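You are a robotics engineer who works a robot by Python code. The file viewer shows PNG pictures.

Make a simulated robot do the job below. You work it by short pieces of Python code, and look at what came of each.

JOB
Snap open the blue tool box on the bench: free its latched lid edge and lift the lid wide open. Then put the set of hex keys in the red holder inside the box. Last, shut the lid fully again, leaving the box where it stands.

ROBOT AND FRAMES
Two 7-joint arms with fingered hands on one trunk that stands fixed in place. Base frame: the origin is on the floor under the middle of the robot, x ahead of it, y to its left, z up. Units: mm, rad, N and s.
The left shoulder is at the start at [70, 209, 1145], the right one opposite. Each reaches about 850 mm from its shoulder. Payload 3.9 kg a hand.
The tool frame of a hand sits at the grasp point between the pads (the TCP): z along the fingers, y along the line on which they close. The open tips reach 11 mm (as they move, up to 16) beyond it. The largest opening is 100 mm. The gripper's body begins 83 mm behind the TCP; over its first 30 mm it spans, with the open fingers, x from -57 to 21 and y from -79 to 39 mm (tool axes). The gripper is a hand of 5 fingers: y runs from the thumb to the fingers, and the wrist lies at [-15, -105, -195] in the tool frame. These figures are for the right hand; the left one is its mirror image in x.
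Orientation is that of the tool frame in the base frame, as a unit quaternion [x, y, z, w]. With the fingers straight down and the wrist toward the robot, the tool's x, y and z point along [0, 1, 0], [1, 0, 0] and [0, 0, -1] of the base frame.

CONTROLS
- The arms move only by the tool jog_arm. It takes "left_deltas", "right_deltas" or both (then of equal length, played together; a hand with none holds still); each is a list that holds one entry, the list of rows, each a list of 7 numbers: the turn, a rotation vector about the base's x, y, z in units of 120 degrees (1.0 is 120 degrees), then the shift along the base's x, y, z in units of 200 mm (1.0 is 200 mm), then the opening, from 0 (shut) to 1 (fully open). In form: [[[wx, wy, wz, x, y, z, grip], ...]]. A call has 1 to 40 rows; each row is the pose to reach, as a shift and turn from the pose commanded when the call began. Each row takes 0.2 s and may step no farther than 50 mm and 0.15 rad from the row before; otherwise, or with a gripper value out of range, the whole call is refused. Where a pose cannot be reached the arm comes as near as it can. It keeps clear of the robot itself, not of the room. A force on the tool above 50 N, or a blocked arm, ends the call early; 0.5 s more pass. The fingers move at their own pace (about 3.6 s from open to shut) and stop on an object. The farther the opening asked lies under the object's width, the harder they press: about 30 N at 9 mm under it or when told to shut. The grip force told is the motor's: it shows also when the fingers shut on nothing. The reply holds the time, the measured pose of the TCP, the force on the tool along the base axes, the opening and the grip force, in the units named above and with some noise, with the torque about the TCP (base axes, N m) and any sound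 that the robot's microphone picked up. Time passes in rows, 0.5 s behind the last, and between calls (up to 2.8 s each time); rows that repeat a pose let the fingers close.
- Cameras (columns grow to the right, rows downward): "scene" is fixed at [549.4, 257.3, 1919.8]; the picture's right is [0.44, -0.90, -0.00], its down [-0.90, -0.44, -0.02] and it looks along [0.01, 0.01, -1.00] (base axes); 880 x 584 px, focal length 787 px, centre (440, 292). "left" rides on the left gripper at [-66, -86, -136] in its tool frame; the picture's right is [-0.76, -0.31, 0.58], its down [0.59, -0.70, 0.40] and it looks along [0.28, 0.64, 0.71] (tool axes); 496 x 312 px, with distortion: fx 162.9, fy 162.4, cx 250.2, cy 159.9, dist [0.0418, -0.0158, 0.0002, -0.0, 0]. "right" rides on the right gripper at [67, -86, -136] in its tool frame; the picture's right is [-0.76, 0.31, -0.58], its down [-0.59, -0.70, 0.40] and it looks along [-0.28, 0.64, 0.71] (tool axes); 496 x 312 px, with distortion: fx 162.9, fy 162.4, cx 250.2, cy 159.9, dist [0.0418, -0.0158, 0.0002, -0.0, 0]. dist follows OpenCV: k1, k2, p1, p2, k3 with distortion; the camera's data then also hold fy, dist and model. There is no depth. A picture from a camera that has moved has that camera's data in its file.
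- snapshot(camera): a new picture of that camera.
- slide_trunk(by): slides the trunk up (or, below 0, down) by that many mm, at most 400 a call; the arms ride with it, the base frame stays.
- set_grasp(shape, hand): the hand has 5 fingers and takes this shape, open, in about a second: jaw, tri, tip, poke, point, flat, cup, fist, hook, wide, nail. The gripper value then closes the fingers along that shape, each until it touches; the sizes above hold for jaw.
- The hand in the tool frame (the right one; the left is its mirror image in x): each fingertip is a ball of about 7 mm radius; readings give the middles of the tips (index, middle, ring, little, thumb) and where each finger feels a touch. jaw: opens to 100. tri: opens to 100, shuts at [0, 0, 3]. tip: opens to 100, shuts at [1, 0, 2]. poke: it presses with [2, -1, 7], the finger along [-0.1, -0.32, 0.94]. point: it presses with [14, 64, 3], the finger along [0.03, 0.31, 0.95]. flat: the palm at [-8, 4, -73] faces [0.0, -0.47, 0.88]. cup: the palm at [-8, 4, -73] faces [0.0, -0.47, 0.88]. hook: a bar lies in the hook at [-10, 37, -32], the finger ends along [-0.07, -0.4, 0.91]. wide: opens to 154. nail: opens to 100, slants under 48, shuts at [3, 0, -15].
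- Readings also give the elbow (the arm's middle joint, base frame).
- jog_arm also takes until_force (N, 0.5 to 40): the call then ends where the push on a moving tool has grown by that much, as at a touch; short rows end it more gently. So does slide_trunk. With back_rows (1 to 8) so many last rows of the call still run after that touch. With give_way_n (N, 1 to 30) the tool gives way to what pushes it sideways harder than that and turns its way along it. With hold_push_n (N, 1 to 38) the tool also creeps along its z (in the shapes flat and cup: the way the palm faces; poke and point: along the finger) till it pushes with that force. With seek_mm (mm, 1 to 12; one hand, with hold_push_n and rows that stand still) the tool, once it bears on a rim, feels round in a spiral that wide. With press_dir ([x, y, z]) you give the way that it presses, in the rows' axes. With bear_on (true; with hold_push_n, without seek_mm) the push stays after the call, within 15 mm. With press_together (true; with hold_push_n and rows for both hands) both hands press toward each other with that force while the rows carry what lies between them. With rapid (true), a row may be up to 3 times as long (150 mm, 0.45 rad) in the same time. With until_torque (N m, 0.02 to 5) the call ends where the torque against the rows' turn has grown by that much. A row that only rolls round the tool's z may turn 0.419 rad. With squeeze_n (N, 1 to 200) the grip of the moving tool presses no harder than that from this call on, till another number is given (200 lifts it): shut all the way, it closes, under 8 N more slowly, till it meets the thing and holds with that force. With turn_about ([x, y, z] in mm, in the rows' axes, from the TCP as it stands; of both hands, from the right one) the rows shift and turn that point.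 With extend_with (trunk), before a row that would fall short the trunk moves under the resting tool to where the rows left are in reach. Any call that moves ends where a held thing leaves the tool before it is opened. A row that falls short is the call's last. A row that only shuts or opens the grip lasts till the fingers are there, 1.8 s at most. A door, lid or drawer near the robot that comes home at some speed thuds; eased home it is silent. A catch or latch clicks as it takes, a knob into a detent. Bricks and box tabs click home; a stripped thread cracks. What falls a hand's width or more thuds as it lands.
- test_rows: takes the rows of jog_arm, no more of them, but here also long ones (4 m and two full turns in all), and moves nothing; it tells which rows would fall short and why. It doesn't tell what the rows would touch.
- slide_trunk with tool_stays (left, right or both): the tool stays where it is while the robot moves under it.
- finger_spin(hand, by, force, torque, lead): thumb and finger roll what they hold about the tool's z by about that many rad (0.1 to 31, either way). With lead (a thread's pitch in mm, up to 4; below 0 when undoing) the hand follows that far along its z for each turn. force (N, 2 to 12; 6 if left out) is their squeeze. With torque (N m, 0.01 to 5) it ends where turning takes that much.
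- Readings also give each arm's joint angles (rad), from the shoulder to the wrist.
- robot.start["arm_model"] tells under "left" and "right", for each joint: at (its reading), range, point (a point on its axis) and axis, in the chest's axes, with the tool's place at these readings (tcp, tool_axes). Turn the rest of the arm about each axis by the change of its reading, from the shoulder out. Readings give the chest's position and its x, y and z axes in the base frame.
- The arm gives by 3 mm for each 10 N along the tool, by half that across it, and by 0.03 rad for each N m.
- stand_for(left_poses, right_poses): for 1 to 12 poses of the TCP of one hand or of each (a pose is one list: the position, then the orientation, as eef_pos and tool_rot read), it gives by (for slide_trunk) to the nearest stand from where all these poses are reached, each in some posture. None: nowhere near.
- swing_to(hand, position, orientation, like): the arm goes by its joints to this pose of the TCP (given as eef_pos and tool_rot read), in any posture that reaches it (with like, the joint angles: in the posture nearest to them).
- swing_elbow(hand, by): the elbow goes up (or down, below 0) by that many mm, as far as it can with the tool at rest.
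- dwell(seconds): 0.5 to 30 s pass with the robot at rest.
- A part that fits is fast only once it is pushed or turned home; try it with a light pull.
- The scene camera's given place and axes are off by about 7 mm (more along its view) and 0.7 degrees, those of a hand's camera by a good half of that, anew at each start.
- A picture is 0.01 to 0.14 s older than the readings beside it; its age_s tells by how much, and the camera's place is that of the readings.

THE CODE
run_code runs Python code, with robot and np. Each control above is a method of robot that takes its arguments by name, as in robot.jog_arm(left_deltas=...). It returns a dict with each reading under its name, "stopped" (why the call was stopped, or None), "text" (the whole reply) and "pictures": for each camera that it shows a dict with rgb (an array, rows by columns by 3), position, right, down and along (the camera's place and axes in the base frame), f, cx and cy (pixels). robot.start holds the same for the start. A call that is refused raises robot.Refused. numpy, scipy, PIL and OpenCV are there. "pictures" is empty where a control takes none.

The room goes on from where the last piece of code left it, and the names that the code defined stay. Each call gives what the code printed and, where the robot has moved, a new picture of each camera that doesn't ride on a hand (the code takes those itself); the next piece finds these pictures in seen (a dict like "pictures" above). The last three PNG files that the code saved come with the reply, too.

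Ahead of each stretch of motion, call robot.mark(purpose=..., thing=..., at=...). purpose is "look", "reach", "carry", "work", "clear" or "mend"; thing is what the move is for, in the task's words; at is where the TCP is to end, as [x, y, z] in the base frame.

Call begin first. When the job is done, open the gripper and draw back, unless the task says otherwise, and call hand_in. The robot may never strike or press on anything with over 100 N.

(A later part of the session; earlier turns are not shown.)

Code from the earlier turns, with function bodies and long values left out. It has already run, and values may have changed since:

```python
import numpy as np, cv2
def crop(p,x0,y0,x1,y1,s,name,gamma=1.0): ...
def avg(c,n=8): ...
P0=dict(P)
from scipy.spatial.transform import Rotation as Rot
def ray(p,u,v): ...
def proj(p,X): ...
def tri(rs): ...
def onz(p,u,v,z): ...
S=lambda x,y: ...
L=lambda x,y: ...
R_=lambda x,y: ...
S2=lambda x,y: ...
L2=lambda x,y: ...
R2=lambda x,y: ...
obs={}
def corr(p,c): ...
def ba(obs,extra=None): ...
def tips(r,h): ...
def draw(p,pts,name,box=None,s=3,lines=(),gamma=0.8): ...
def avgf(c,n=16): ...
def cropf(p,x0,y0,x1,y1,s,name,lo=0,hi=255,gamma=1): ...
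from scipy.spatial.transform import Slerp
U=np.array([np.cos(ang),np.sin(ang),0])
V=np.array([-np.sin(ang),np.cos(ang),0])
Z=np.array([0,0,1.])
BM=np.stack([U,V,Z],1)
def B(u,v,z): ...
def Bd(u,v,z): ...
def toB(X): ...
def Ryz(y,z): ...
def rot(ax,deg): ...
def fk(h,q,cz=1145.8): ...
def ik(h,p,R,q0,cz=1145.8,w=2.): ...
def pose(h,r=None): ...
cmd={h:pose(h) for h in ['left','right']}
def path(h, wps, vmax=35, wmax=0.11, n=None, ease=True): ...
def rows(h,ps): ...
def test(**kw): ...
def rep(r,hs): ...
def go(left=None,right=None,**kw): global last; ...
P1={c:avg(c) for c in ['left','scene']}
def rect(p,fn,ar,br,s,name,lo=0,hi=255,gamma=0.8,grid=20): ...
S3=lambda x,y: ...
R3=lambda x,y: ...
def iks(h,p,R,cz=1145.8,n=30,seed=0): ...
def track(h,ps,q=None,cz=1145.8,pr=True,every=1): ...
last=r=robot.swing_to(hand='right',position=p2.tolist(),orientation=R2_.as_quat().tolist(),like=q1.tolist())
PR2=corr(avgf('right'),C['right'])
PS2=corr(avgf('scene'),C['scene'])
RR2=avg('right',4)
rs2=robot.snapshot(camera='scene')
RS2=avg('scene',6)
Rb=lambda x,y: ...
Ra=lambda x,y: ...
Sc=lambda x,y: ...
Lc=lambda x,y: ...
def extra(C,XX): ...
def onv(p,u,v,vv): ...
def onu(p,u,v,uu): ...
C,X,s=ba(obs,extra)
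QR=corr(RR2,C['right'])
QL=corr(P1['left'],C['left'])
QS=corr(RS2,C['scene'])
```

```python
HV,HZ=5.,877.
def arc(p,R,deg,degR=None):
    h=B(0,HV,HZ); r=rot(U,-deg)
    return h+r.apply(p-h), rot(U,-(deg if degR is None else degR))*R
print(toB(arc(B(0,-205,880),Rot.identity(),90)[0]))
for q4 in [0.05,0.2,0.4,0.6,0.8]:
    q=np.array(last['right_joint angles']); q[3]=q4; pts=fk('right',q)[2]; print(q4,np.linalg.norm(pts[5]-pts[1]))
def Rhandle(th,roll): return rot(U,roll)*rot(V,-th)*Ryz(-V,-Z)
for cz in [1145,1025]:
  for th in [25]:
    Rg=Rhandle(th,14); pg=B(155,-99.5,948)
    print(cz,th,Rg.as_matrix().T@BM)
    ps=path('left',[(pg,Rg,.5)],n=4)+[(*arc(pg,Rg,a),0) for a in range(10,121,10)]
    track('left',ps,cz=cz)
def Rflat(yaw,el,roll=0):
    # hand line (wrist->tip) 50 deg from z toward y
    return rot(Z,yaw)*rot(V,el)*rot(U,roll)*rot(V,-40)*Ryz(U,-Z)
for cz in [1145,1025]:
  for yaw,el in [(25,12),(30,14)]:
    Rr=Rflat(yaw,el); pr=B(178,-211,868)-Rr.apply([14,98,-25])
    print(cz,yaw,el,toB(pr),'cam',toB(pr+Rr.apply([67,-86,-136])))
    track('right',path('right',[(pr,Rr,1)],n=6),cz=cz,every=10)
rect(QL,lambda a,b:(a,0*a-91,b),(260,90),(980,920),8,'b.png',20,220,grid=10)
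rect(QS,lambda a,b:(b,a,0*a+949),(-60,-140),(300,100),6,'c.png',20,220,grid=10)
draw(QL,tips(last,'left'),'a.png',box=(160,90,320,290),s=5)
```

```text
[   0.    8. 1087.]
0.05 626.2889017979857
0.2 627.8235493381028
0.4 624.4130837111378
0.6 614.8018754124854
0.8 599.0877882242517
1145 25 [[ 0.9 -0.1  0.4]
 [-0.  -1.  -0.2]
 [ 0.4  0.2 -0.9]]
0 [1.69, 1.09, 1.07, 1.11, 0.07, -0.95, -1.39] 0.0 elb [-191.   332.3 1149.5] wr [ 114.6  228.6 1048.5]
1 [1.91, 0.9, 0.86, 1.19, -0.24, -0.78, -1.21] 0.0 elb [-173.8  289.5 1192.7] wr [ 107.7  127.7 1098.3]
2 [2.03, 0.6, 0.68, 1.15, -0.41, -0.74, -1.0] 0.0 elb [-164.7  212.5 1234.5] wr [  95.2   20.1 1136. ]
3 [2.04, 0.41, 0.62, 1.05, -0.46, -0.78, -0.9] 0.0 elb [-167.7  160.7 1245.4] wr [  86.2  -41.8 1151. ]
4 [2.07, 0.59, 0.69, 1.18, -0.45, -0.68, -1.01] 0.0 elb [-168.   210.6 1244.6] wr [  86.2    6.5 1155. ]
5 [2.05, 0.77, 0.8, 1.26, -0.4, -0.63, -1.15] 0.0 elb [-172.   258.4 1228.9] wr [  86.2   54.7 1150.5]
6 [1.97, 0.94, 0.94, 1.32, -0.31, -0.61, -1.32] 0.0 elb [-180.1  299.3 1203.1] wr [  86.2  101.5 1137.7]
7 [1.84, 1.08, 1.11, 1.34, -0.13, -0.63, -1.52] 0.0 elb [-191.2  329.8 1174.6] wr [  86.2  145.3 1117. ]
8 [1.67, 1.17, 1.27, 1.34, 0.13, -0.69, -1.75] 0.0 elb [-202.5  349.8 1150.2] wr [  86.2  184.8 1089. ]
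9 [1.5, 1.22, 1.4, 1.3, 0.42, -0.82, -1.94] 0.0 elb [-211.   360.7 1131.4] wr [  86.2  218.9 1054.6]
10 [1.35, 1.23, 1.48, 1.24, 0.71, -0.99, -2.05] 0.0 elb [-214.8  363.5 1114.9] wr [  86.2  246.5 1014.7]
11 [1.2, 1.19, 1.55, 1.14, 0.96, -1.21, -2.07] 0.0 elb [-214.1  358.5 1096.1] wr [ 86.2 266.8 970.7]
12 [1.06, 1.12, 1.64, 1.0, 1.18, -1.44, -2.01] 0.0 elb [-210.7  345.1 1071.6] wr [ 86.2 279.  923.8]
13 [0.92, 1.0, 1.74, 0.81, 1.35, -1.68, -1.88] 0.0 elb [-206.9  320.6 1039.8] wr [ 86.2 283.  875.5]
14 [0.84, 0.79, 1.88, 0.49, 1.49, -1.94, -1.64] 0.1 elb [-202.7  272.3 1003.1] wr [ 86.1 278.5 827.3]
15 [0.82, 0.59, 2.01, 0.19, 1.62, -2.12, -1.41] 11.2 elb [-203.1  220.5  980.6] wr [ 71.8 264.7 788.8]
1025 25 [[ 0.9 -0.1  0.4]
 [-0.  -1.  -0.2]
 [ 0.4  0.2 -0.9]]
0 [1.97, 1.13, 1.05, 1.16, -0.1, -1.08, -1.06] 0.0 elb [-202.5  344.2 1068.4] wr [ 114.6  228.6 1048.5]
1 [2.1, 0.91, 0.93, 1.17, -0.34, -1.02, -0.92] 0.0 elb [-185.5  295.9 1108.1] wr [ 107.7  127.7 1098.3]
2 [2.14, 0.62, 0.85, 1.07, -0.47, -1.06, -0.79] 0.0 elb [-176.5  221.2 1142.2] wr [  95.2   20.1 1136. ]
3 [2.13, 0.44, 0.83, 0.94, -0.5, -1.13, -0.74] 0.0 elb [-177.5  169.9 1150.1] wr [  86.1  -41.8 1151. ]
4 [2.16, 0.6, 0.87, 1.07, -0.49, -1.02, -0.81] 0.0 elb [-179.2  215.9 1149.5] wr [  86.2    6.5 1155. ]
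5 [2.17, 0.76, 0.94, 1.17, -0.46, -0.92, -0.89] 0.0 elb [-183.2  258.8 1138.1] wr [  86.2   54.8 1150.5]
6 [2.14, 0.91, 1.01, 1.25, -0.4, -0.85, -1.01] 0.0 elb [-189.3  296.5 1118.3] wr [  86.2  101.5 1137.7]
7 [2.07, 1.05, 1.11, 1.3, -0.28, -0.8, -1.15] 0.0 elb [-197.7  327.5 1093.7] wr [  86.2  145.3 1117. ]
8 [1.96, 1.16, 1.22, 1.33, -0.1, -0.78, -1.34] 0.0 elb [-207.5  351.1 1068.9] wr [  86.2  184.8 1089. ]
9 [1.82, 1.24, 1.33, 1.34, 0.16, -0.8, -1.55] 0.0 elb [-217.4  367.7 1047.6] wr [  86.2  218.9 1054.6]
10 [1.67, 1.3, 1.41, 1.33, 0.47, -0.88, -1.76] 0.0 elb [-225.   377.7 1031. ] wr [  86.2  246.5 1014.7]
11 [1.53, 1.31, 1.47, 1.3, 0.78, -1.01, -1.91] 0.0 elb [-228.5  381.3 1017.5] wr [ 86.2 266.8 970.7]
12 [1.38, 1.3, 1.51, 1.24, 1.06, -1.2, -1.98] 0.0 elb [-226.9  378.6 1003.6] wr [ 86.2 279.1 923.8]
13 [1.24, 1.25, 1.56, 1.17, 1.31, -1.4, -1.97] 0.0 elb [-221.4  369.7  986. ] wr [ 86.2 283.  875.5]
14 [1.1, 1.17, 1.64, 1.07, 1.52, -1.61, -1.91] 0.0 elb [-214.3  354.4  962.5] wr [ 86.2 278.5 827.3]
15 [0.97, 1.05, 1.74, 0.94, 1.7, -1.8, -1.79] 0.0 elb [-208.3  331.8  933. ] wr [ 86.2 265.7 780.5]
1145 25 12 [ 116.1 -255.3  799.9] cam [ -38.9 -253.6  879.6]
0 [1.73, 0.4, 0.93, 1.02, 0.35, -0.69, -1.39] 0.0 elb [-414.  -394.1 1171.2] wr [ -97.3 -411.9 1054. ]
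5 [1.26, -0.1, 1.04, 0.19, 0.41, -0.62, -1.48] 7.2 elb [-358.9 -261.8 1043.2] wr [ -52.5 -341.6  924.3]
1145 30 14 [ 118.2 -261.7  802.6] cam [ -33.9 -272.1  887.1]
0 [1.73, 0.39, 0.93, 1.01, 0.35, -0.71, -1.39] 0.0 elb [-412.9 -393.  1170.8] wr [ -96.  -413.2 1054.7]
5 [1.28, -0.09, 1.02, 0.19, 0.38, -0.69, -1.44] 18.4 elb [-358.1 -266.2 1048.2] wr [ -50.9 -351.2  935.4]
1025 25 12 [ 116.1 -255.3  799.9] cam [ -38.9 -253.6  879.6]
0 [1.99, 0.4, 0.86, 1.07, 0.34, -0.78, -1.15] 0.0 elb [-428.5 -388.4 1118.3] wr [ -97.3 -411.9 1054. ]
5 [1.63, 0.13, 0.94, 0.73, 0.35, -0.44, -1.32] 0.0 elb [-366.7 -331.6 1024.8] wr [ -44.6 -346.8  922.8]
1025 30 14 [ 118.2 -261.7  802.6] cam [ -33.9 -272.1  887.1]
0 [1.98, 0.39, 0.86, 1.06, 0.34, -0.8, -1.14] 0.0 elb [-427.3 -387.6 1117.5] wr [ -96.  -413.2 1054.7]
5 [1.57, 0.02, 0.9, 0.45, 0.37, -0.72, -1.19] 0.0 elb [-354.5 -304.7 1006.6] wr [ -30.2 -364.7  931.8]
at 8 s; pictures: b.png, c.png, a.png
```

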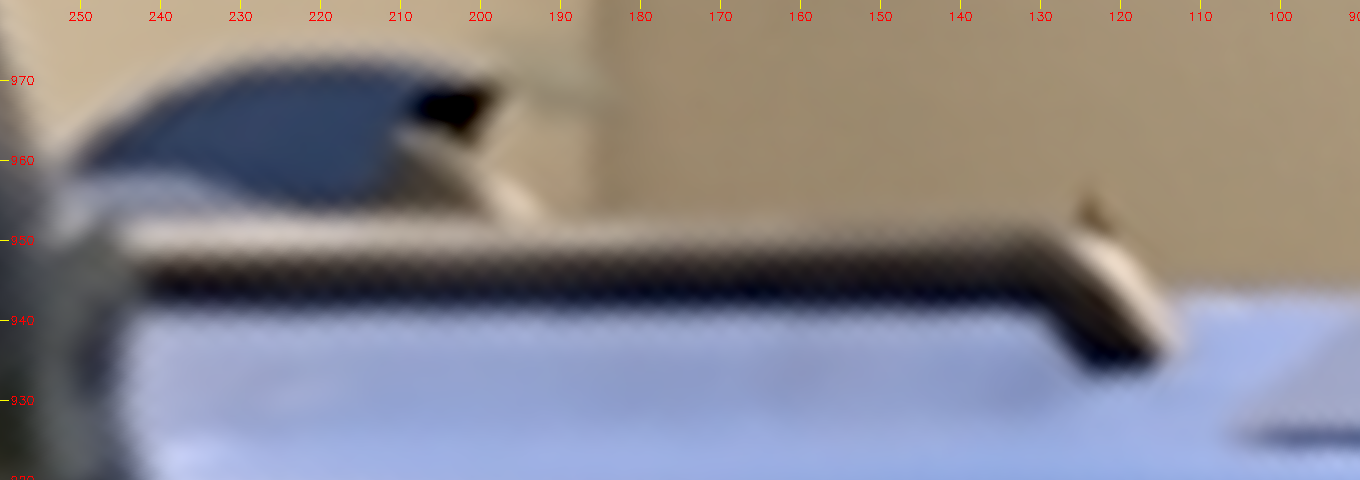

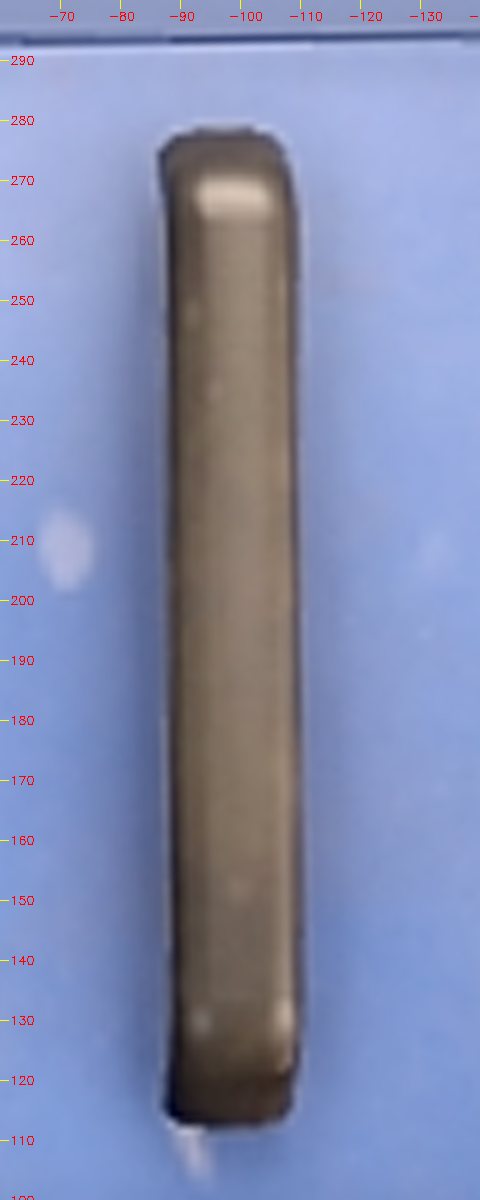

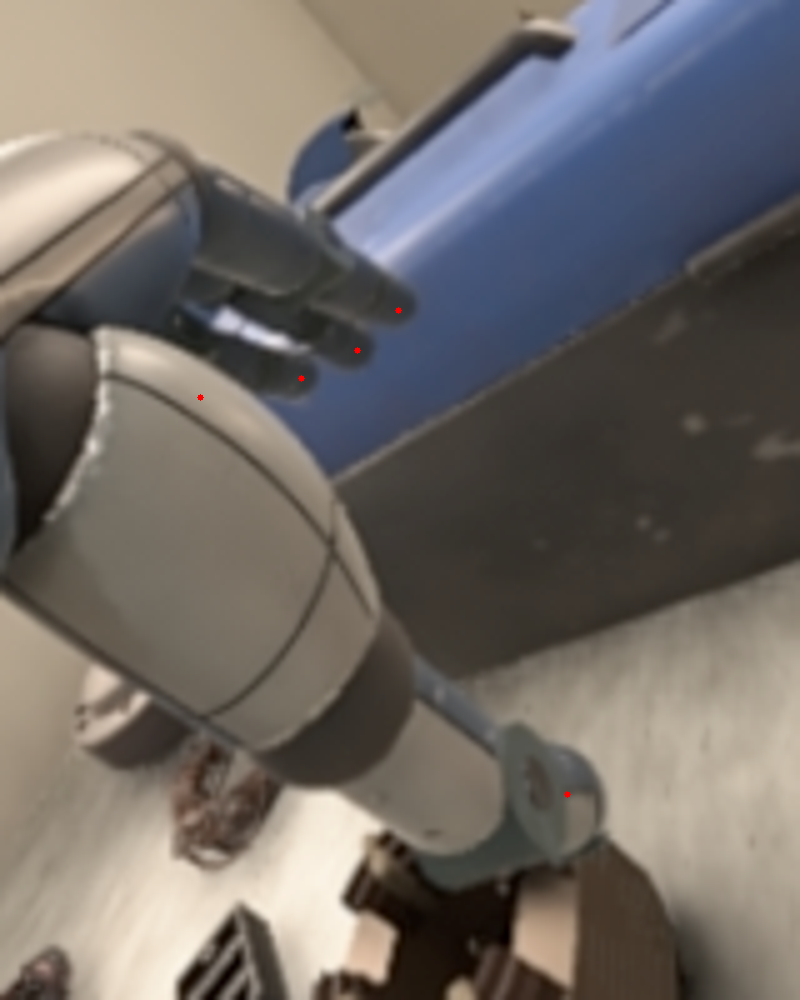

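```python
Sd=lambda x,y:(x/4+340,y/4+120); Rd=lambda x,y:(x/5+140,y/5+20)
T=tips(last,'right')
for i,(a,b) in enumerate([((1268,598),(610,664)),((1300,555),(653,704)),((1350,524),(705,735))]):
    Xx,e=tri([ray(QS,*Sd(*a)),ray(QR,*Rd(*b))]); print(toB(Xx),toB(T[i]),e)
robot.mark(purpose='reach',thing='latched lid edge of the blue tool box',at=B(116,-255,800).tolist())
last=r=robot.slide_trunk(by=-120,tool_stays='both'); rep(r,['left','right'])
last=r=robot.set_grasp(shape='flat',hand='right'); print(r['text'])
for h in cmd: cmd[h]=pose(h)
RS3=avg('scene',4); RR3=avg('right',4)
draw(corr(RS3,C['scene']),tips(last,'right'),'a.png',box=(560,180,880,480),s=4)
draw(corr(RR3,C['right']),tips(last,'right'),'b.png',s=3)
```

```text
[  62.  -248.5  961.7] [  58.9 -254.3  956.4] [0.3 0.3]
[  75.8 -259.5  959.5] [  71.8 -264.8  954.1] [0.5 0.5]
[  85.2 -273.4  962.8] [  82.2 -279.3  956.4] [0.3 0.3]
t 9.9 stopped: None
left tcpB [149.8  94.7 901.6] F_B [ 0.4  0.5 -1. ] M [0.01, 0.0, -0.02] w 99.7 gf 0.0
right tcpB [  26.2 -289.7  935.2] F_B [0.5 0.9 0.3] M [0.01, -0.02, 0.04] w 100.0 gf 0.0
clock: 10.8
left_eef_pos: [637.3, 387.5, 901.2]
left_tool_rot: [0.904, 0.34, 0.091, 0.242]
left_contact_force: [-0.6, -0.6, -0.3]
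left_moment: [-0.02, 0.01, 0.0]
left_width: 99.7
left_finger_force: 0.0
left_shape: jaw
left_fingertips: [[-5.8, 54.8, 0.1], [11.0, 56.7, 3.9], [27.6, 58.1, 0.1], [43.1, 53.4, -20.7], [-0.4, -57.0, 3.4]]
left_joint angles: [1.829, 1.216, 1.171, 1.119, 0.049, -1.154, -1.107]
left_elbow: [194.3, 469.2, 1045.8]
right_eef_pos: [692.8, -13.0, 935.1]
right_tool_rot: [0.202, 0.955, 0.213, 0.046]
right_contact_force: [0.7, -0.4, 0.2]
right_moment: [-0.01, 0.03, -0.03]
right_width: 0.0
right_finger_force: 0.2
right_shape: flat
right_fingertips: [[11.7, 88.8, -23.1], [-9.7, 98.6, -19.1], [-32.5, 92.4, -23.3], [-53.5, 68.3, -34.5], [47.8, 52.2, -42.8]]
right_joint angles: [2.004, 0.421, 0.881, 1.082, 0.304, -0.819, -1.107]
right_elbow: [326.2, -302.6, 1122.5]
trunk travel left (down, up): [-667.0, 173.0]
chest position: [-0.2, 0.6, 1025.9]
chest axes: [[1.0, 0.0, 0.0], [0.0, 1.0, 0.0], [0.0, 0.0, 1.0]]
at 11 s; pictures: scene, a.png, b.png
```

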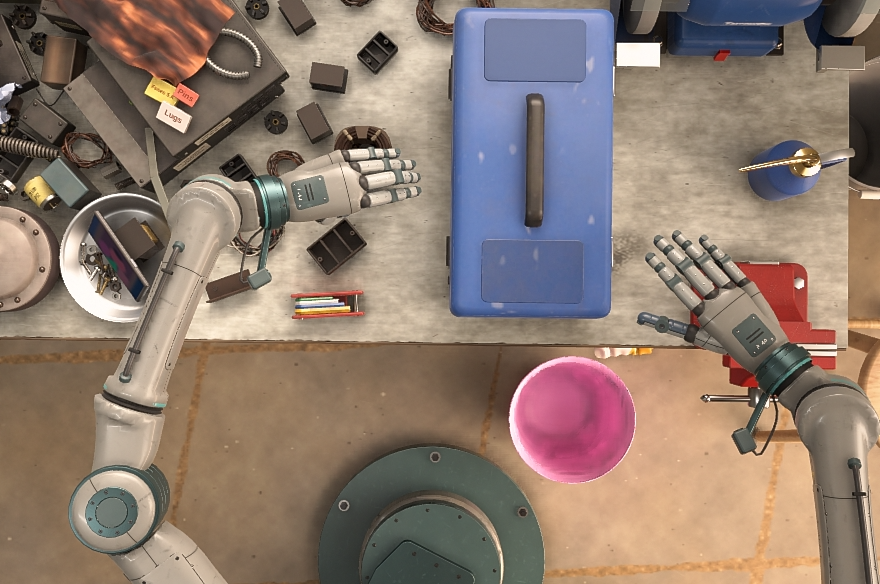

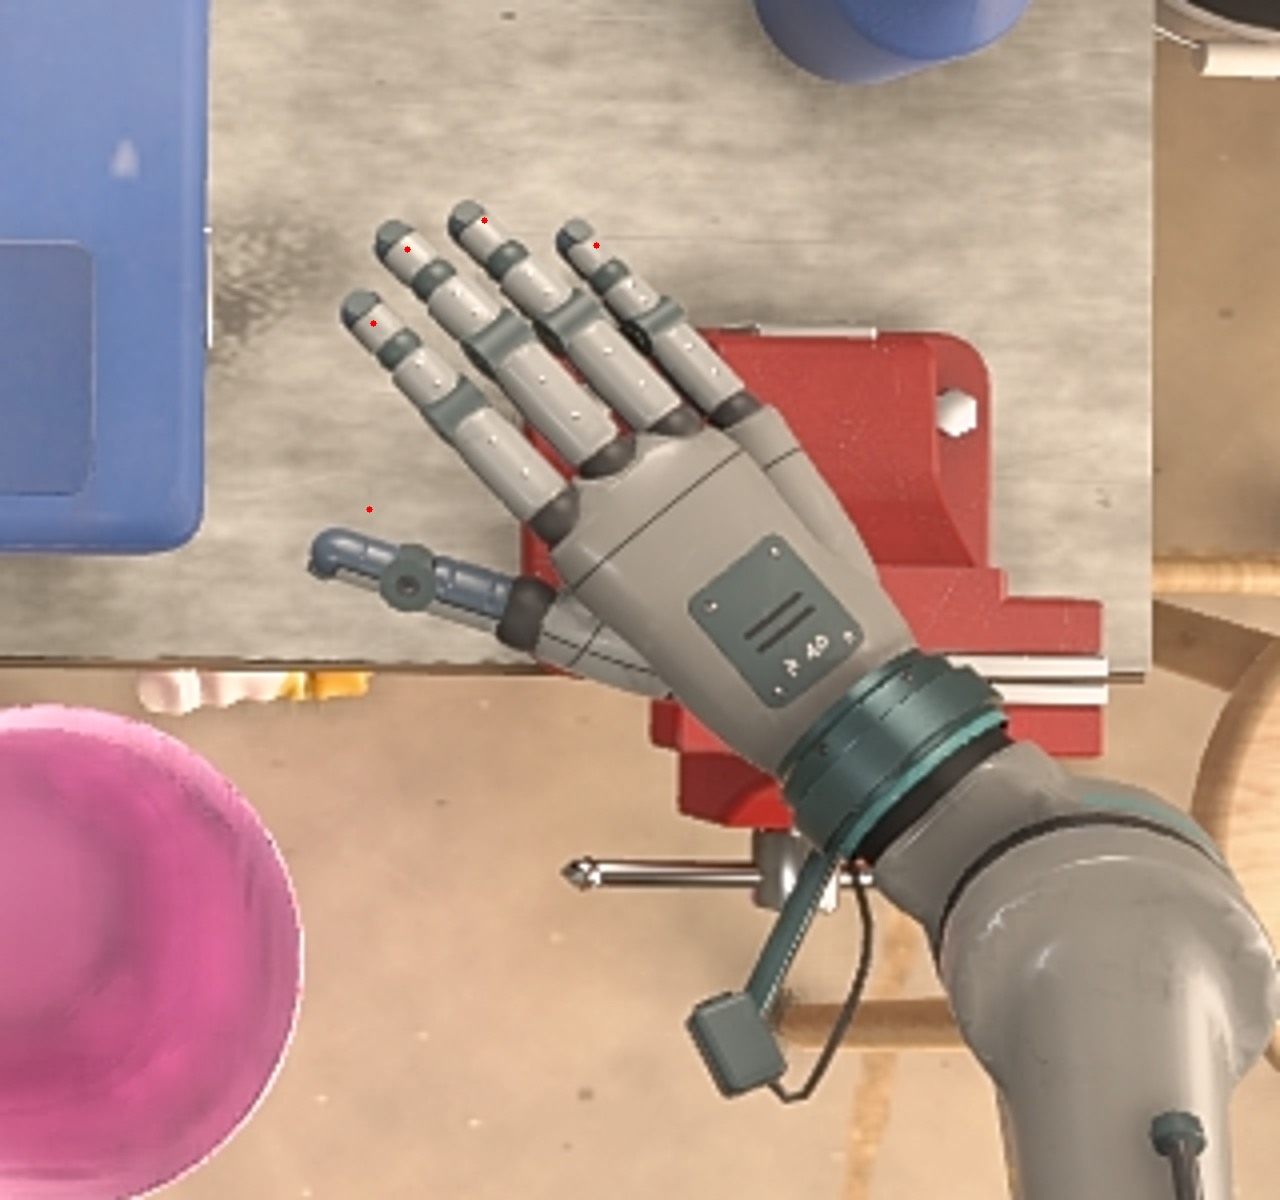

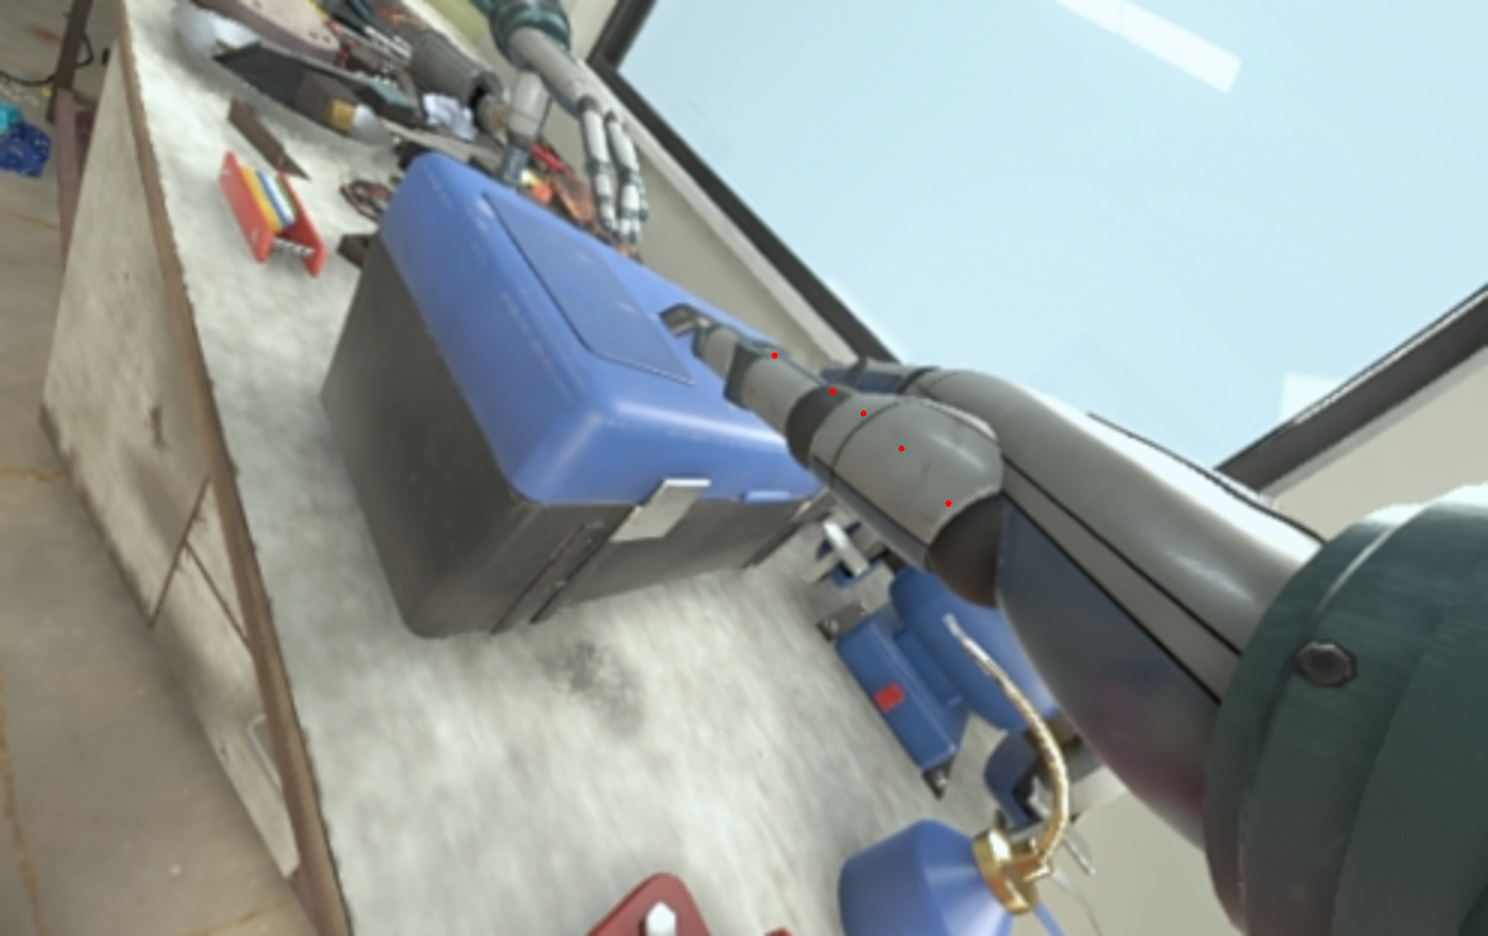

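```python
RS3=avg('scene',4); RR3=avg('right',4)
print(robot.snapshot(camera='scene')['text'])
t=test(right=[(*cmd['right'],1.)])
k=[k for k in t if 'fingertips' in k][0]; T=np.array(t[k])
print(cmd['right'][1].inv().apply(T-cmd['right'][0]))
draw(corr(RS3,C['scene']),T,'a.png',box=(560,180,880,480),s=4)
draw(corr(RR3,C['right']),T,'b.png',s=3)
```

```text
taken
every row is in reach
right fingertips at the last pose, as now bent (base frame): [[712.0, 56.0, 993.0], [736.0, 58.0, 994.0], [752.0, 41.0, 996.0], [762.0, 9.0, 995.0], [662.0, 33.0, 996.0]]
[[ 10.3  88.8 -22.3]
 [-10.8  99.6 -18.2]
 [-32.3  92.3 -23.9]
 [-54.5  69.  -33.6]
 [ 46.7  52.7 -42.6]]
at 11 s; pictures: scene, a.png, b.png
```

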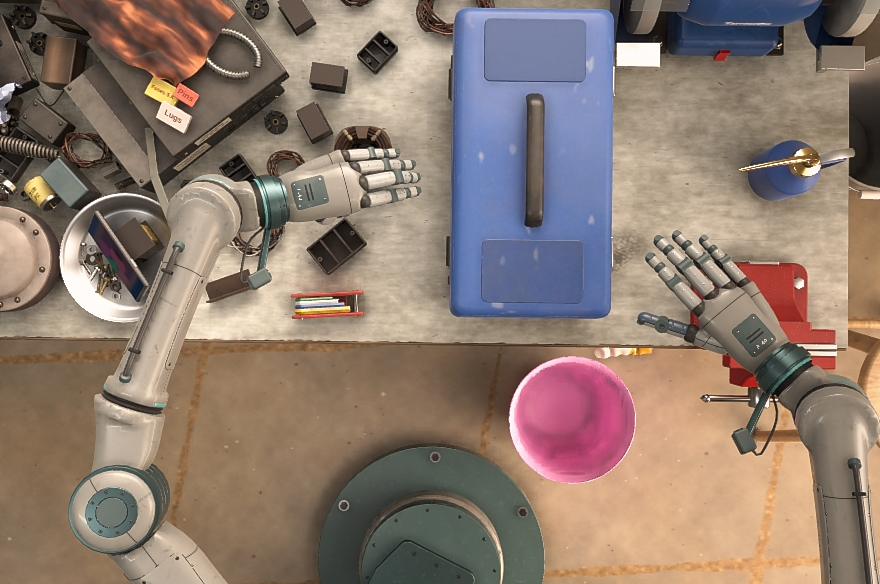

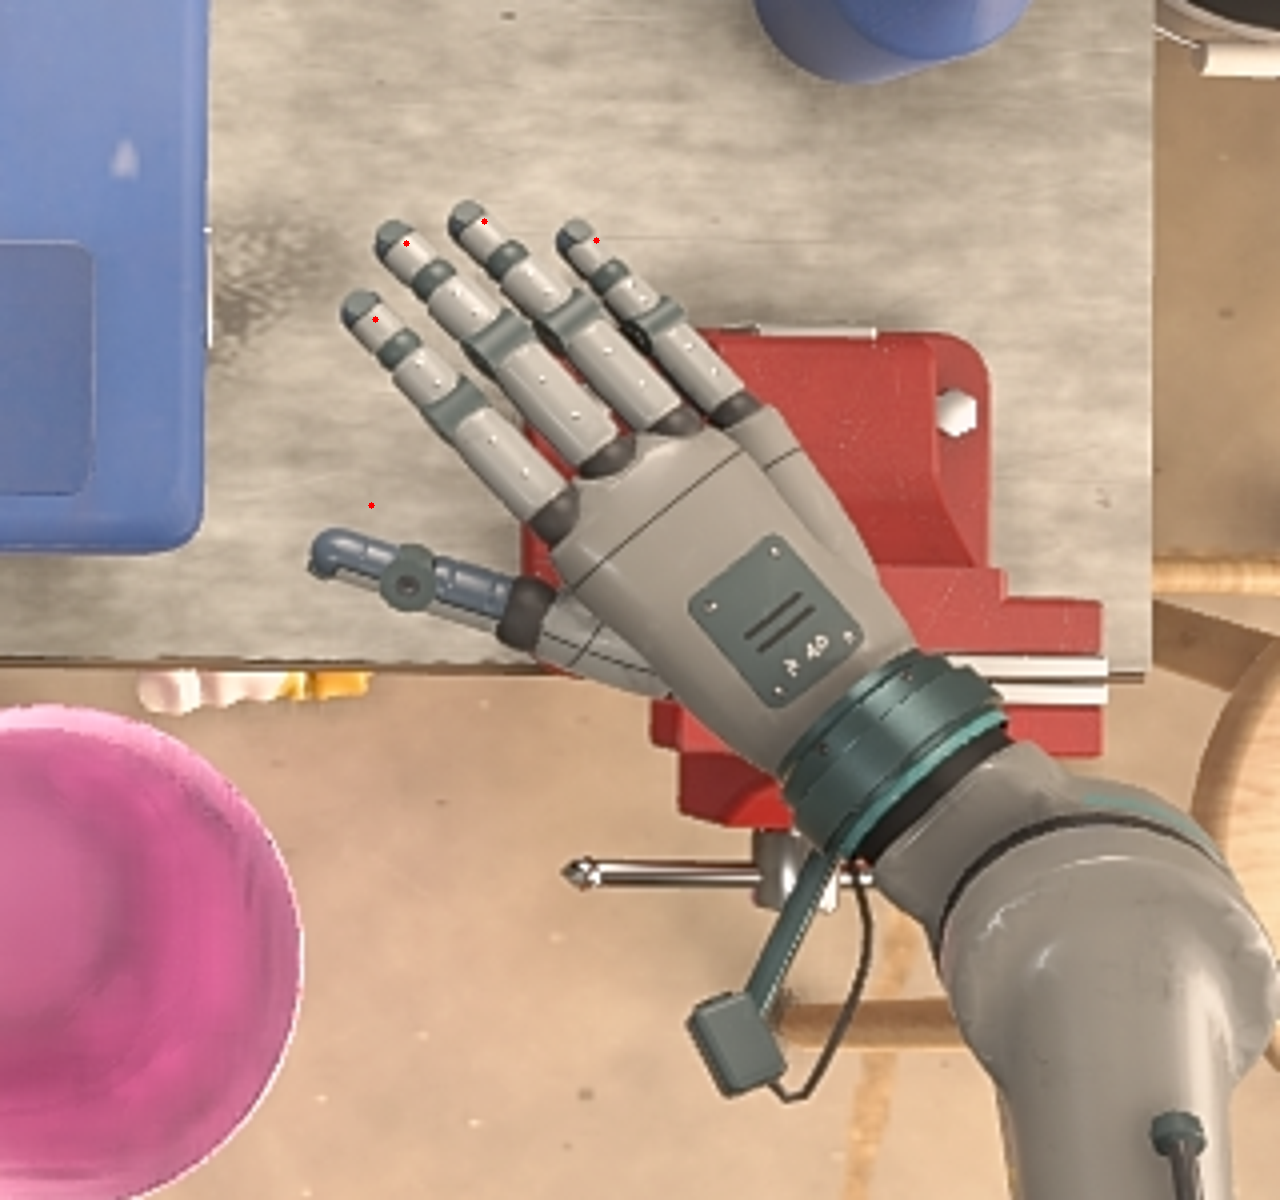

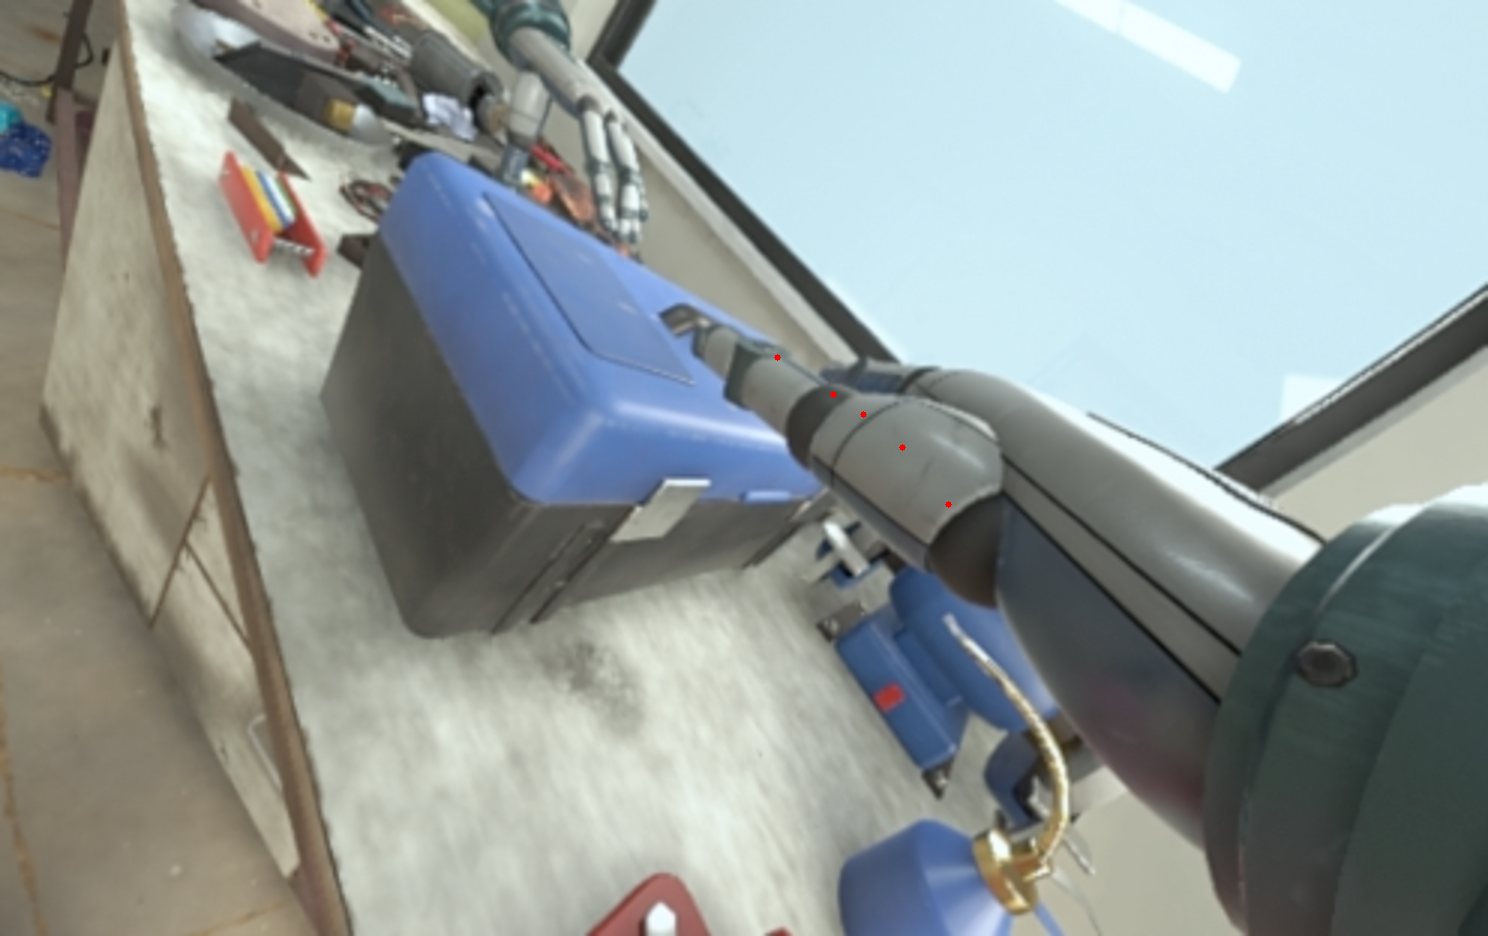

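```python
OB={'box':[0,394,-204,4,755,935],'latch':[66,110,-210,-204,848,899],'lip':[163,231,-210,-204,880,888],'handle':[113,280,-110,-88,935,953],
'jaw':[-62,-12,-520,-365,755,876],'vbase':[-42,82,-530,-348,755,785],'vbar':[-120,-104,-530,-356,798,815],'vbody':[-100,80,-490,-395,755,865],
'spout':[180,220,-480,-355,880,950],'bench':[-45,600,-580,900,0,755],'yoke':[185,275,80,170,755,806],'blk':[58,140,128,215,755,777],'wire':[75,150,245,330,755,775],'pan':[-20,175,385,580,755,835],'pc':[180,520,235,560,755,830]}
def sd(P,b):
    b=np.array(b,float).reshape(3,2); q=np.abs(P-b.mean(1))-(b[:,1]-b[:,0])/2
    return np.linalg.norm(np.maximum(q,0),axis=-1)+np.minimum(q.max(-1),0)
def seg(a,b,r0,r1,nm,n=5): return [(nm,np.array(a)+(np.array(b)-np.array(a))*t,r0+(r1-r0)*t) for t in np.linspace(0,1,n)]
common=[('ring',np.array([-15,-66,-143.]),34),('wrist',np.array([-15,-105,-195.]),47),('cam',np.array([70,-92,-143.]),20)]+seg([15,-72,-151],[70,-92,-143],8,8,'bracket')
for x in (5,-15,-38): common+=seg([x,18,-78],[-15+(x+15)*.4,-50,-122],15,22,'palm')
A_=np.array([0,.88,.47])
FT={'idx':[11.7,88.8,-23.1],'mid':[-9.7,98.6,-19.1],'ring':[-32.5,92.4,-23.3],'lit':[-53.5,68.3,-34.5]}
MCP={'idx':[12,24,-76],'mid':[-10,28,-74],'ring':[-29,24,-77],'lit':[-47,14,-82]}
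flatM=list(common)+seg([42,56,-41],[32,-5,-70],7,13,'thumb')+seg([32,-5,-70],[10,-45,-100],13,18,'thenar')
for k in FT: flatM+=seg(FT[k],MCP[k],7,9,k)
def jawM(w):
    h=w/2+7; m=list(common)+seg([0,-h,4],[2,-h*.6-25,-50],7,13,'thumb')+seg([2,-h*.6-25,-50],[3,-48,-100],13,20,'thenar')
    for k,t in {'idx':[6,h,4],'mid':[-11,h,7],'ring':[-28,h,3],'lit':[-43,h,-12]}.items():
        pip=[t[0],h*.5+28,-36]; m+=seg(t,pip,7,9,k)+seg(pip,MCP[k],9,9,k)
    return m
def clear(h,ps,model=None,off=np.zeros(3),skip=(),ob=None,top=3):
    ob=ob or OB
    for i,(p,R,g) in enumerate(ps):
        m=model or jawM(g*100)
        Pm=np.array([x[1] for x in m],float)*([-1,1,1] if h=='left' else [1,1,1]); rr=np.array([x[2] for x in m])
        W=toB(p+R.apply(Pm))+off; o=[]
        for k,b in ob.items():
            if k in skip: continue
            d=(b(W) if callable(b) else sd(W,b))-rr; j=d.argmin(); o.append((round(d[j]),k,m[j][0]))
        print(i,toB(p),sorted(o)[:top])
def Rfl(yaw,el,roll): return rot(Z,yaw)*rot(V,el)*rot(U,roll)*rot(V,-62)*Ryz(U,-Z)
offR=np.array([3.4,5.7,5.7]); MT=np.array(FT['mid'])
Rr=Rfl(41,10,-66); print(Rr.as_matrix().T@BM)
def rtip(u,v,z,R=None): R=R or Rr; return B(*(np.array([u,v,z])-offR))-R.apply(MT)
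print('tip now',toB(cmd['right'][0]+cmd['right'][1].apply(MT)))
Rmid=Rfl(38,20,-38)
Rg=Rhandle(18,7)
wr=[(rtip(140,-255,925,Rmid),Rmid,1),(rtip(174,-229,862),Rr,1)]
wl=[(B(152,35,975),Slerp([0,1],Rot.concatenate([cmd['left'][1],Rg]))(.45),.75),(B(154,-80,985),Rg,.45),(B(154,-99.5,965),Rg,.42)]
psr=path('right',wr,n=17); psl=path('left',wl,n=17)
clear('right',psr+[(rtip(178,-210,872),Rr,1)],flatM,offR,top=4); clear('left',psl)
print({k:toB(rtip(178,-210,872)+Rr.apply(v))+offR for k,v in FT.items()})
track('right',psr+[(rtip(178,-210,872),Rr,1)],cz=1026,every=20)
t=test(left=psl,right=psr)
```

```text
[[-0.4  0.2 -0.9]
 [-0.1  1.   0.3]
 [ 0.9  0.2 -0.3]]
tip now [  92.6 -244.9  994.3]
0 [  26.4 -290.9  933.3] [(61, 'box', 'idx'), (94, 'latch', 'idx'), (105, 'spout', 'lit'), (120, 'jaw', 'thenar')]
1 [  32.4 -293.8  928.1] [(57, 'box', 'idx'), (90, 'latch', 'idx'), (100, 'spout', 'lit'), (113, 'jaw', 'thenar')]
2 [  42.3 -298.5  919.5] [(51, 'box', 'thumb'), (83, 'latch', 'idx'), (93, 'spout', 'lit'), (100, 'jaw', 'thenar')]
3 [  55.6 -304.9  908.1] [(44, 'box', 'thumb'), (73, 'latch', 'idx'), (83, 'spout', 'lit'), (84, 'jaw', 'thenar')]
4 [  69.5 -311.3  896.3] [(39, 'box', 'idx'), (61, 'latch', 'thumb'), (67, 'jaw', 'thenar'), (74, 'spout', 'lit')]
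5 [  82.9 -317.4  885.2] [(35, 'box', 'idx'), (43, 'jaw', 'cam'), (52, 'latch', 'thumb'), (56, 'vbody', 'cam')]
6 [  95.7 -323.2  874.8] [(19, 'jaw', 'cam'), (32, 'vbody', 'cam'), (36, 'box', 'idx'), (47, 'latch', 'thumb')]
7 [ 108.  -328.5  865.1] [(-3, 'jaw', 'cam'), (9, 'vbody', 'cam'), (38, 'box', 'idx'), (42, 'latch', 'idx')]
8 [ 119.7 -333.5  856.2] [(-23, 'jaw', 'cam'), (-12, 'vbody', 'cam'), (39, 'latch', 'idx'), (41, 'box', 'idx')]
9 [ 131.2 -337.6  848. ] [(-41, 'jaw', 'cam'), (-30, 'vbody', 'cam'), (40, 'latch', 'idx'), (44, 'box', 'idx')]
10 [ 143.4 -338.7  840.2] [(-40, 'vbody', 'cam'), (-26, 'jaw', 'cam'), (33, 'vbase', 'cam'), (42, 'latch', 'idx')]
11 [ 156.3 -337.2  833. ] [(-44, 'vbody', 'cam'), (-13, 'jaw', 'wrist'), (17, 'vbase', 'cam'), (35, 'lip', 'mid')]
12 [ 169.6 -333.7  826.3] [(-46, 'vbody', 'cam'), (-14, 'jaw', 'wrist'), (2, 'vbase', 'cam'), (27, 'lip', 'mid')]
13 [ 181.9 -329.2  820.7] [(-47, 'vbody', 'cam'), (-10, 'vbase', 'cam'), (-7, 'jaw', 'wrist'), (20, 'bench', 'cam')]
14 [ 190.6 -325.5  817. ] [(-47, 'vbody', 'cam'), (-18, 'vbase', 'cam'), (1, 'jaw', 'wrist'), (12, 'bench', 'cam')]
15 [ 195.7 -323.2  814.9] [(-47, 'vbody', 'cam'), (-23, 'vbase', 'cam'), (6, 'jaw', 'wrist'), (7, 'bench', 'cam')]
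16 [ 197.4 -322.4  814.2] [(-44, 'vbody', 'cam'), (-24, 'vbase', 'cam'), (6, 'bench', 'cam'), (8, 'jaw', 'wrist')]
17 [ 201.4 -303.4  824.2] [(-31, 'vbody', 'wrist'), (-14, 'vbase', 'cam'), (-1, 'box', 'mid'), (1, 'lip', 'mid')]
0 [149.8  93.4 903.8] [(31, 'box', 'idx'), (75, 'yoke', 'thumb'), (88, 'blk', 'thumb')]
1 [150.   89.9 911.5] [(28, 'box', 'idx'), (82, 'yoke', 'thumb'), (97, 'blk', 'thumb')]
2 [150.3  83.7 924.2] [(24, 'box', 'idx'), (94, 'yoke', 'thumb'), (112, 'blk', 'thumb')]
3 [150.7  74.2 940.5] [(23, 'box', 'idx'), (106, 'handle', 'idx'), (111, 'yoke', 'thumb')]
4 [151.1  63.  955.8] [(28, 'box', 'mid'), (97, 'handle', 'idx'), (128, 'yoke', 'thumb')]
5 [151.5  50.8 967.5] [(35, 'box', 'mid'), (88, 'handle', 'idx'), (142, 'yoke', 'thumb')]
6 [151.9  37.7 974.3] [(39, 'box', 'mid'), (78, 'handle', 'idx'), (151, 'yoke', 'thumb')]
7 [152.3  23.2 977.2] [(38, 'box', 'idx'), (66, 'handle', 'idx'), (157, 'yoke', 'thumb')]
8 [152.7   6.2 979.5] [(37, 'box', 'idx'), (53, 'handle', 'idx'), (165, 'yoke', 'thumb')]
9 [153.1 -12.4 981.5] [(36, 'box', 'idx'), (38, 'handle', 'idx'), (171, 'latch', 'idx')]
10 [153.4 -31.6 983.1] [(25, 'handle', 'idx'), (35, 'box', 'idx'), (156, 'latch', 'idx')]
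11 [153.7 -50.6 984.2] [(17, 'handle', 'idx'), (34, 'box', 'idx'), (142, 'latch', 'idx')]
12 [153.9 -68.4 984.9] [(16, 'handle', 'idx'), (34, 'box', 'idx'), (130, 'latch', 'idx')]
13 [154.  -83.  984.3] [(15, 'handle', 'idx'), (33, 'box', 'idx'), (119, 'latch', 'idx')]
14 [154.  -92.4 975. ] [(9, 'handle', 'idx'), (24, 'box', 'idx'), (107, 'latch', 'idx')]
15 [154.  -97.7 967.4] [(9, 'handle', 'idx'), (16, 'box', 'idx'), (99, 'latch', 'idx')]
16 [154.  -99.5 965. ] [(10, 'handle', 'idx'), (14, 'box', 'idx'), (97, 'latch', 'idx')]
{'idx': array([ 167.4, -215.9,  851.4]), 'mid': array([ 178., -210.,  872.]), 'ring': array([ 183.8, -221.5,  892.3]), 'lit': array([ 184.9, -251.2,  908.4])}
0 [1.99, 0.42, 0.89, 1.08, 0.3, -0.82, -1.13] 0.0 elb [-433.6 -392.8 1120.3] wr [-100.9 -417.1 1064.4]
17 [1.34, -0.02, 1.73, 0.19, 0.06, -1.0, -2.64] 74.7 elb [-353.2 -284.1  964.3] wr [ -40.1 -389.9  892.5]
right hand would fall short: row 8, 9, 10, 11, 12, 13, 14, 15, 16, 17 (row 8: the arm is stretched; short by 16.0 mm and 0.087 rad; no clear posture reaches the last pose from here; with extend_with the robot looks for a place from which the rows are in reach)
left fingertips at the last pose, as now bent (base frame): [[744.0, 164.0, 956.0], [761.0, 170.0, 957.0], [775.0, 174.0, 966.0], [782.0, 179.0, 991.0], [701.0, 268.0, 969.0]]
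right fingertips at the last pose, as now bent (base frame): [[794.0, 91.0, 836.0], [801.0, 101.0, 857.0], [811.0, 92.0, 876.0], [825.0, 68.0, 893.0], [784.0, 50.0, 801.0]]
at 11 s; pictures: scene
```

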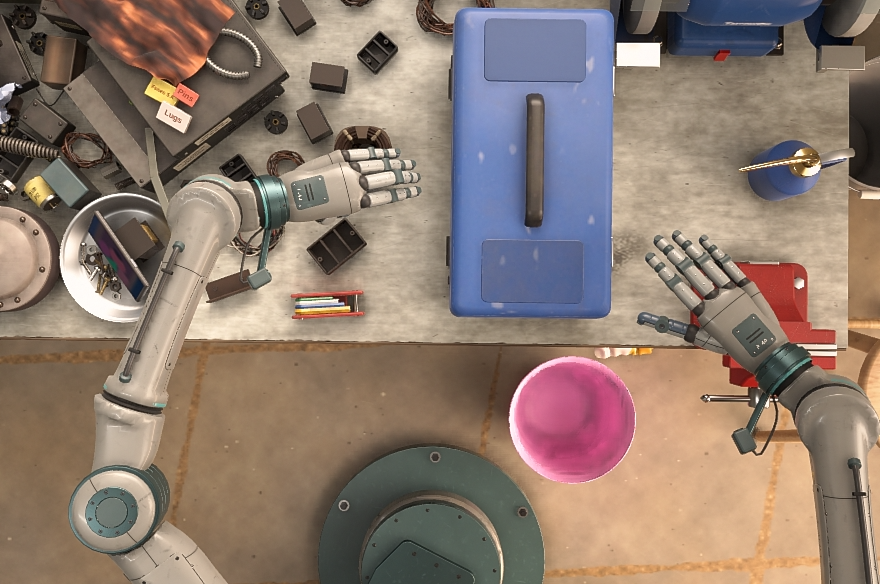

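```python
def Rfl(yaw,el,roll): return rot(Z,yaw)*rot(V,el)*rot(U,roll)*rot(V,-28)*Ryz(U,-Z)
for a in [(41,10,-66),(40,10,-60),(38,10,-60),(40,8,-55)]:
    Rr=Rfl(*a); p=rtip(178,-210,872); print(a,{k:toB(p+Rr.apply(v))+offR for k,v in FT.items()},toB(p+Rr.apply([45,54,-42]))+offR)
    clear('right',[(rtip(174,-227,862),Rr,1),(p,Rr,1)],flatM,offR,top=6)
    track('right',path('right',[(p,Rr,1)],n=8),cz=1026,every=20)
```

```text
(41, 10, -66) {'idx': array([ 162.5, -213.2,  854.1]), 'mid': array([ 178., -210.,  872.]), 'ring': array([ 180.8, -218.8,  894.1]), 'lit': array([ 170. , -241.3,  917.1])} [ 120.  -231.8  831.2]
0 [ 143.3 -327.7  835.8] [(3, 'jaw', 'cam'), (16, 'box', 'mid'), (18, 'lip', 'mid'), (33, 'vbase', 'cam'), (33, 'vbody', 'cam'), (35, 'latch', 'idx')]
1 [ 147.3 -310.7  845.8] [(-1, 'box', 'mid'), (1, 'lip', 'mid'), (20, 'jaw', 'cam'), (21, 'latch', 'thumb'), (47, 'vbase', 'cam'), (50, 'vbody', 'cam')]
0 [2.0, 0.41, 0.88, 1.08, 0.28, -0.79, -1.16] 0.0 elb [-432.4 -391.1 1121.7] wr [ -99.8 -412.1 1064.3]
7 [1.57, 0.23, 1.24, 0.84, -0.24, -0.22, -2.31] 0.0 elb [-380.6 -354.2 1015.5] wr [ -51.  -342.5  940.6]
(40, 10, -60) {'idx': array([ 161.2, -211.3,  855.1]), 'mid': array([ 178., -210.,  872.]), 'ring': array([ 181.9, -220.7,  893.1]), 'lit': array([ 171.8, -244.5,  914.9])} [ 116.7 -226.6  833.7]
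0 [ 138.4 -324.8  830.5] [(12, 'jaw', 'cam'), (16, 'box', 'mid'), (18, 'lip', 'mid'), (32, 'latch', 'idx'), (40, 'vbase', 'cam'), (41, 'vbody', 'wrist')]
1 [ 142.4 -307.8  840.5] [(-1, 'box', 'mid'), (1, 'lip', 'mid'), (15, 'latch', 'thumb'), (29, 'jaw', 'cam'), (55, 'vbase', 'cam'), (58, 'vbody', 'wrist')]
0 [2.0, 0.41, 0.88, 1.08, 0.29, -0.79, -1.15] 0.0 elb [-432.3 -391.  1121.6] wr [ -99.7 -412.3 1064.1]
7 [1.62, 0.22, 1.14, 0.84, -0.19, -0.22, -2.16] 0.0 elb [-378.3 -351.  1027.7] wr [ -50.3 -340.5  945.8]
(38, 10, -60) {'idx': array([ 161.2, -210.7,  855.1]), 'mid': array([ 178., -210.,  872.]), 'ring': array([ 181.6, -220.8,  893.1]), 'lit': array([ 170.6, -244.3,  914.9])} [ 116.1 -224.4  833.7]
0 [ 135.2 -323.6  830.5] [(16, 'box', 'mid'), (18, 'lip', 'mid'), (19, 'jaw', 'cam'), (30, 'latch', 'idx'), (42, 'vbase', 'cam'), (45, 'vbody', 'wrist')]
1 [ 139.2 -306.6  840.5] [(-1, 'box', 'mid'), (1, 'lip', 'mid'), (14, 'latch', 'thumb'), (36, 'jaw', 'cam'), (59, 'vbase', 'cam'), (63, 'vbody', 'wrist')]
0 [2.0, 0.41, 0.88, 1.08, 0.28, -0.79, -1.15] 0.0 elb [-432.5 -391.  1122. ] wr [ -99.9 -412.  1064.3]
7 [1.65, 0.22, 1.09, 0.9, -0.24, -0.15, -2.1] 0.0 elb [-379.9 -353.3 1035.5] wr [ -54.5 -332.6  945.8]
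(40, 8, -55) {'idx': array([ 160.8, -209.6,  855.5]), 'mid': array([ 178., -210.,  872.]), 'ring': array([ 182.4, -222.5,  892. ]), 'lit': array([ 172.5, -248.1,  911.9])} [ 115.4 -222.4  834.2]
0 [ 136.3 -321.7  823.4] [(14, 'jaw', 'wrist'), (16, 'box', 'idx'), (18, 'lip', 'mid'), (29, 'latch', 'thumb'), (35, 'vbody', 'wrist'), (39, 'vbase', 'cam')]
1 [ 140.3 -304.7  833.4] [(-1, 'box', 'idx'), (1, 'lip', 'mid'), (12, 'latch', 'thumb'), (29, 'jaw', 'wrist'), (52, 'vbody', 'wrist'), (55, 'vbase', 'cam')]
0 [2.0, 0.41, 0.88, 1.08, 0.29, -0.79, -1.15] 0.0 elb [-432.3 -391.2 1121.3] wr [ -99.8 -412.5 1063.5]
7 [1.6, 0.21, 1.16, 0.82, -0.13, -0.26, -2.13] 0.0 elb [-377.9 -350.4 1023. ] wr [ -49.8 -344.3  941.1]
at 11 s; pictures: none, as the robot has not moved
```

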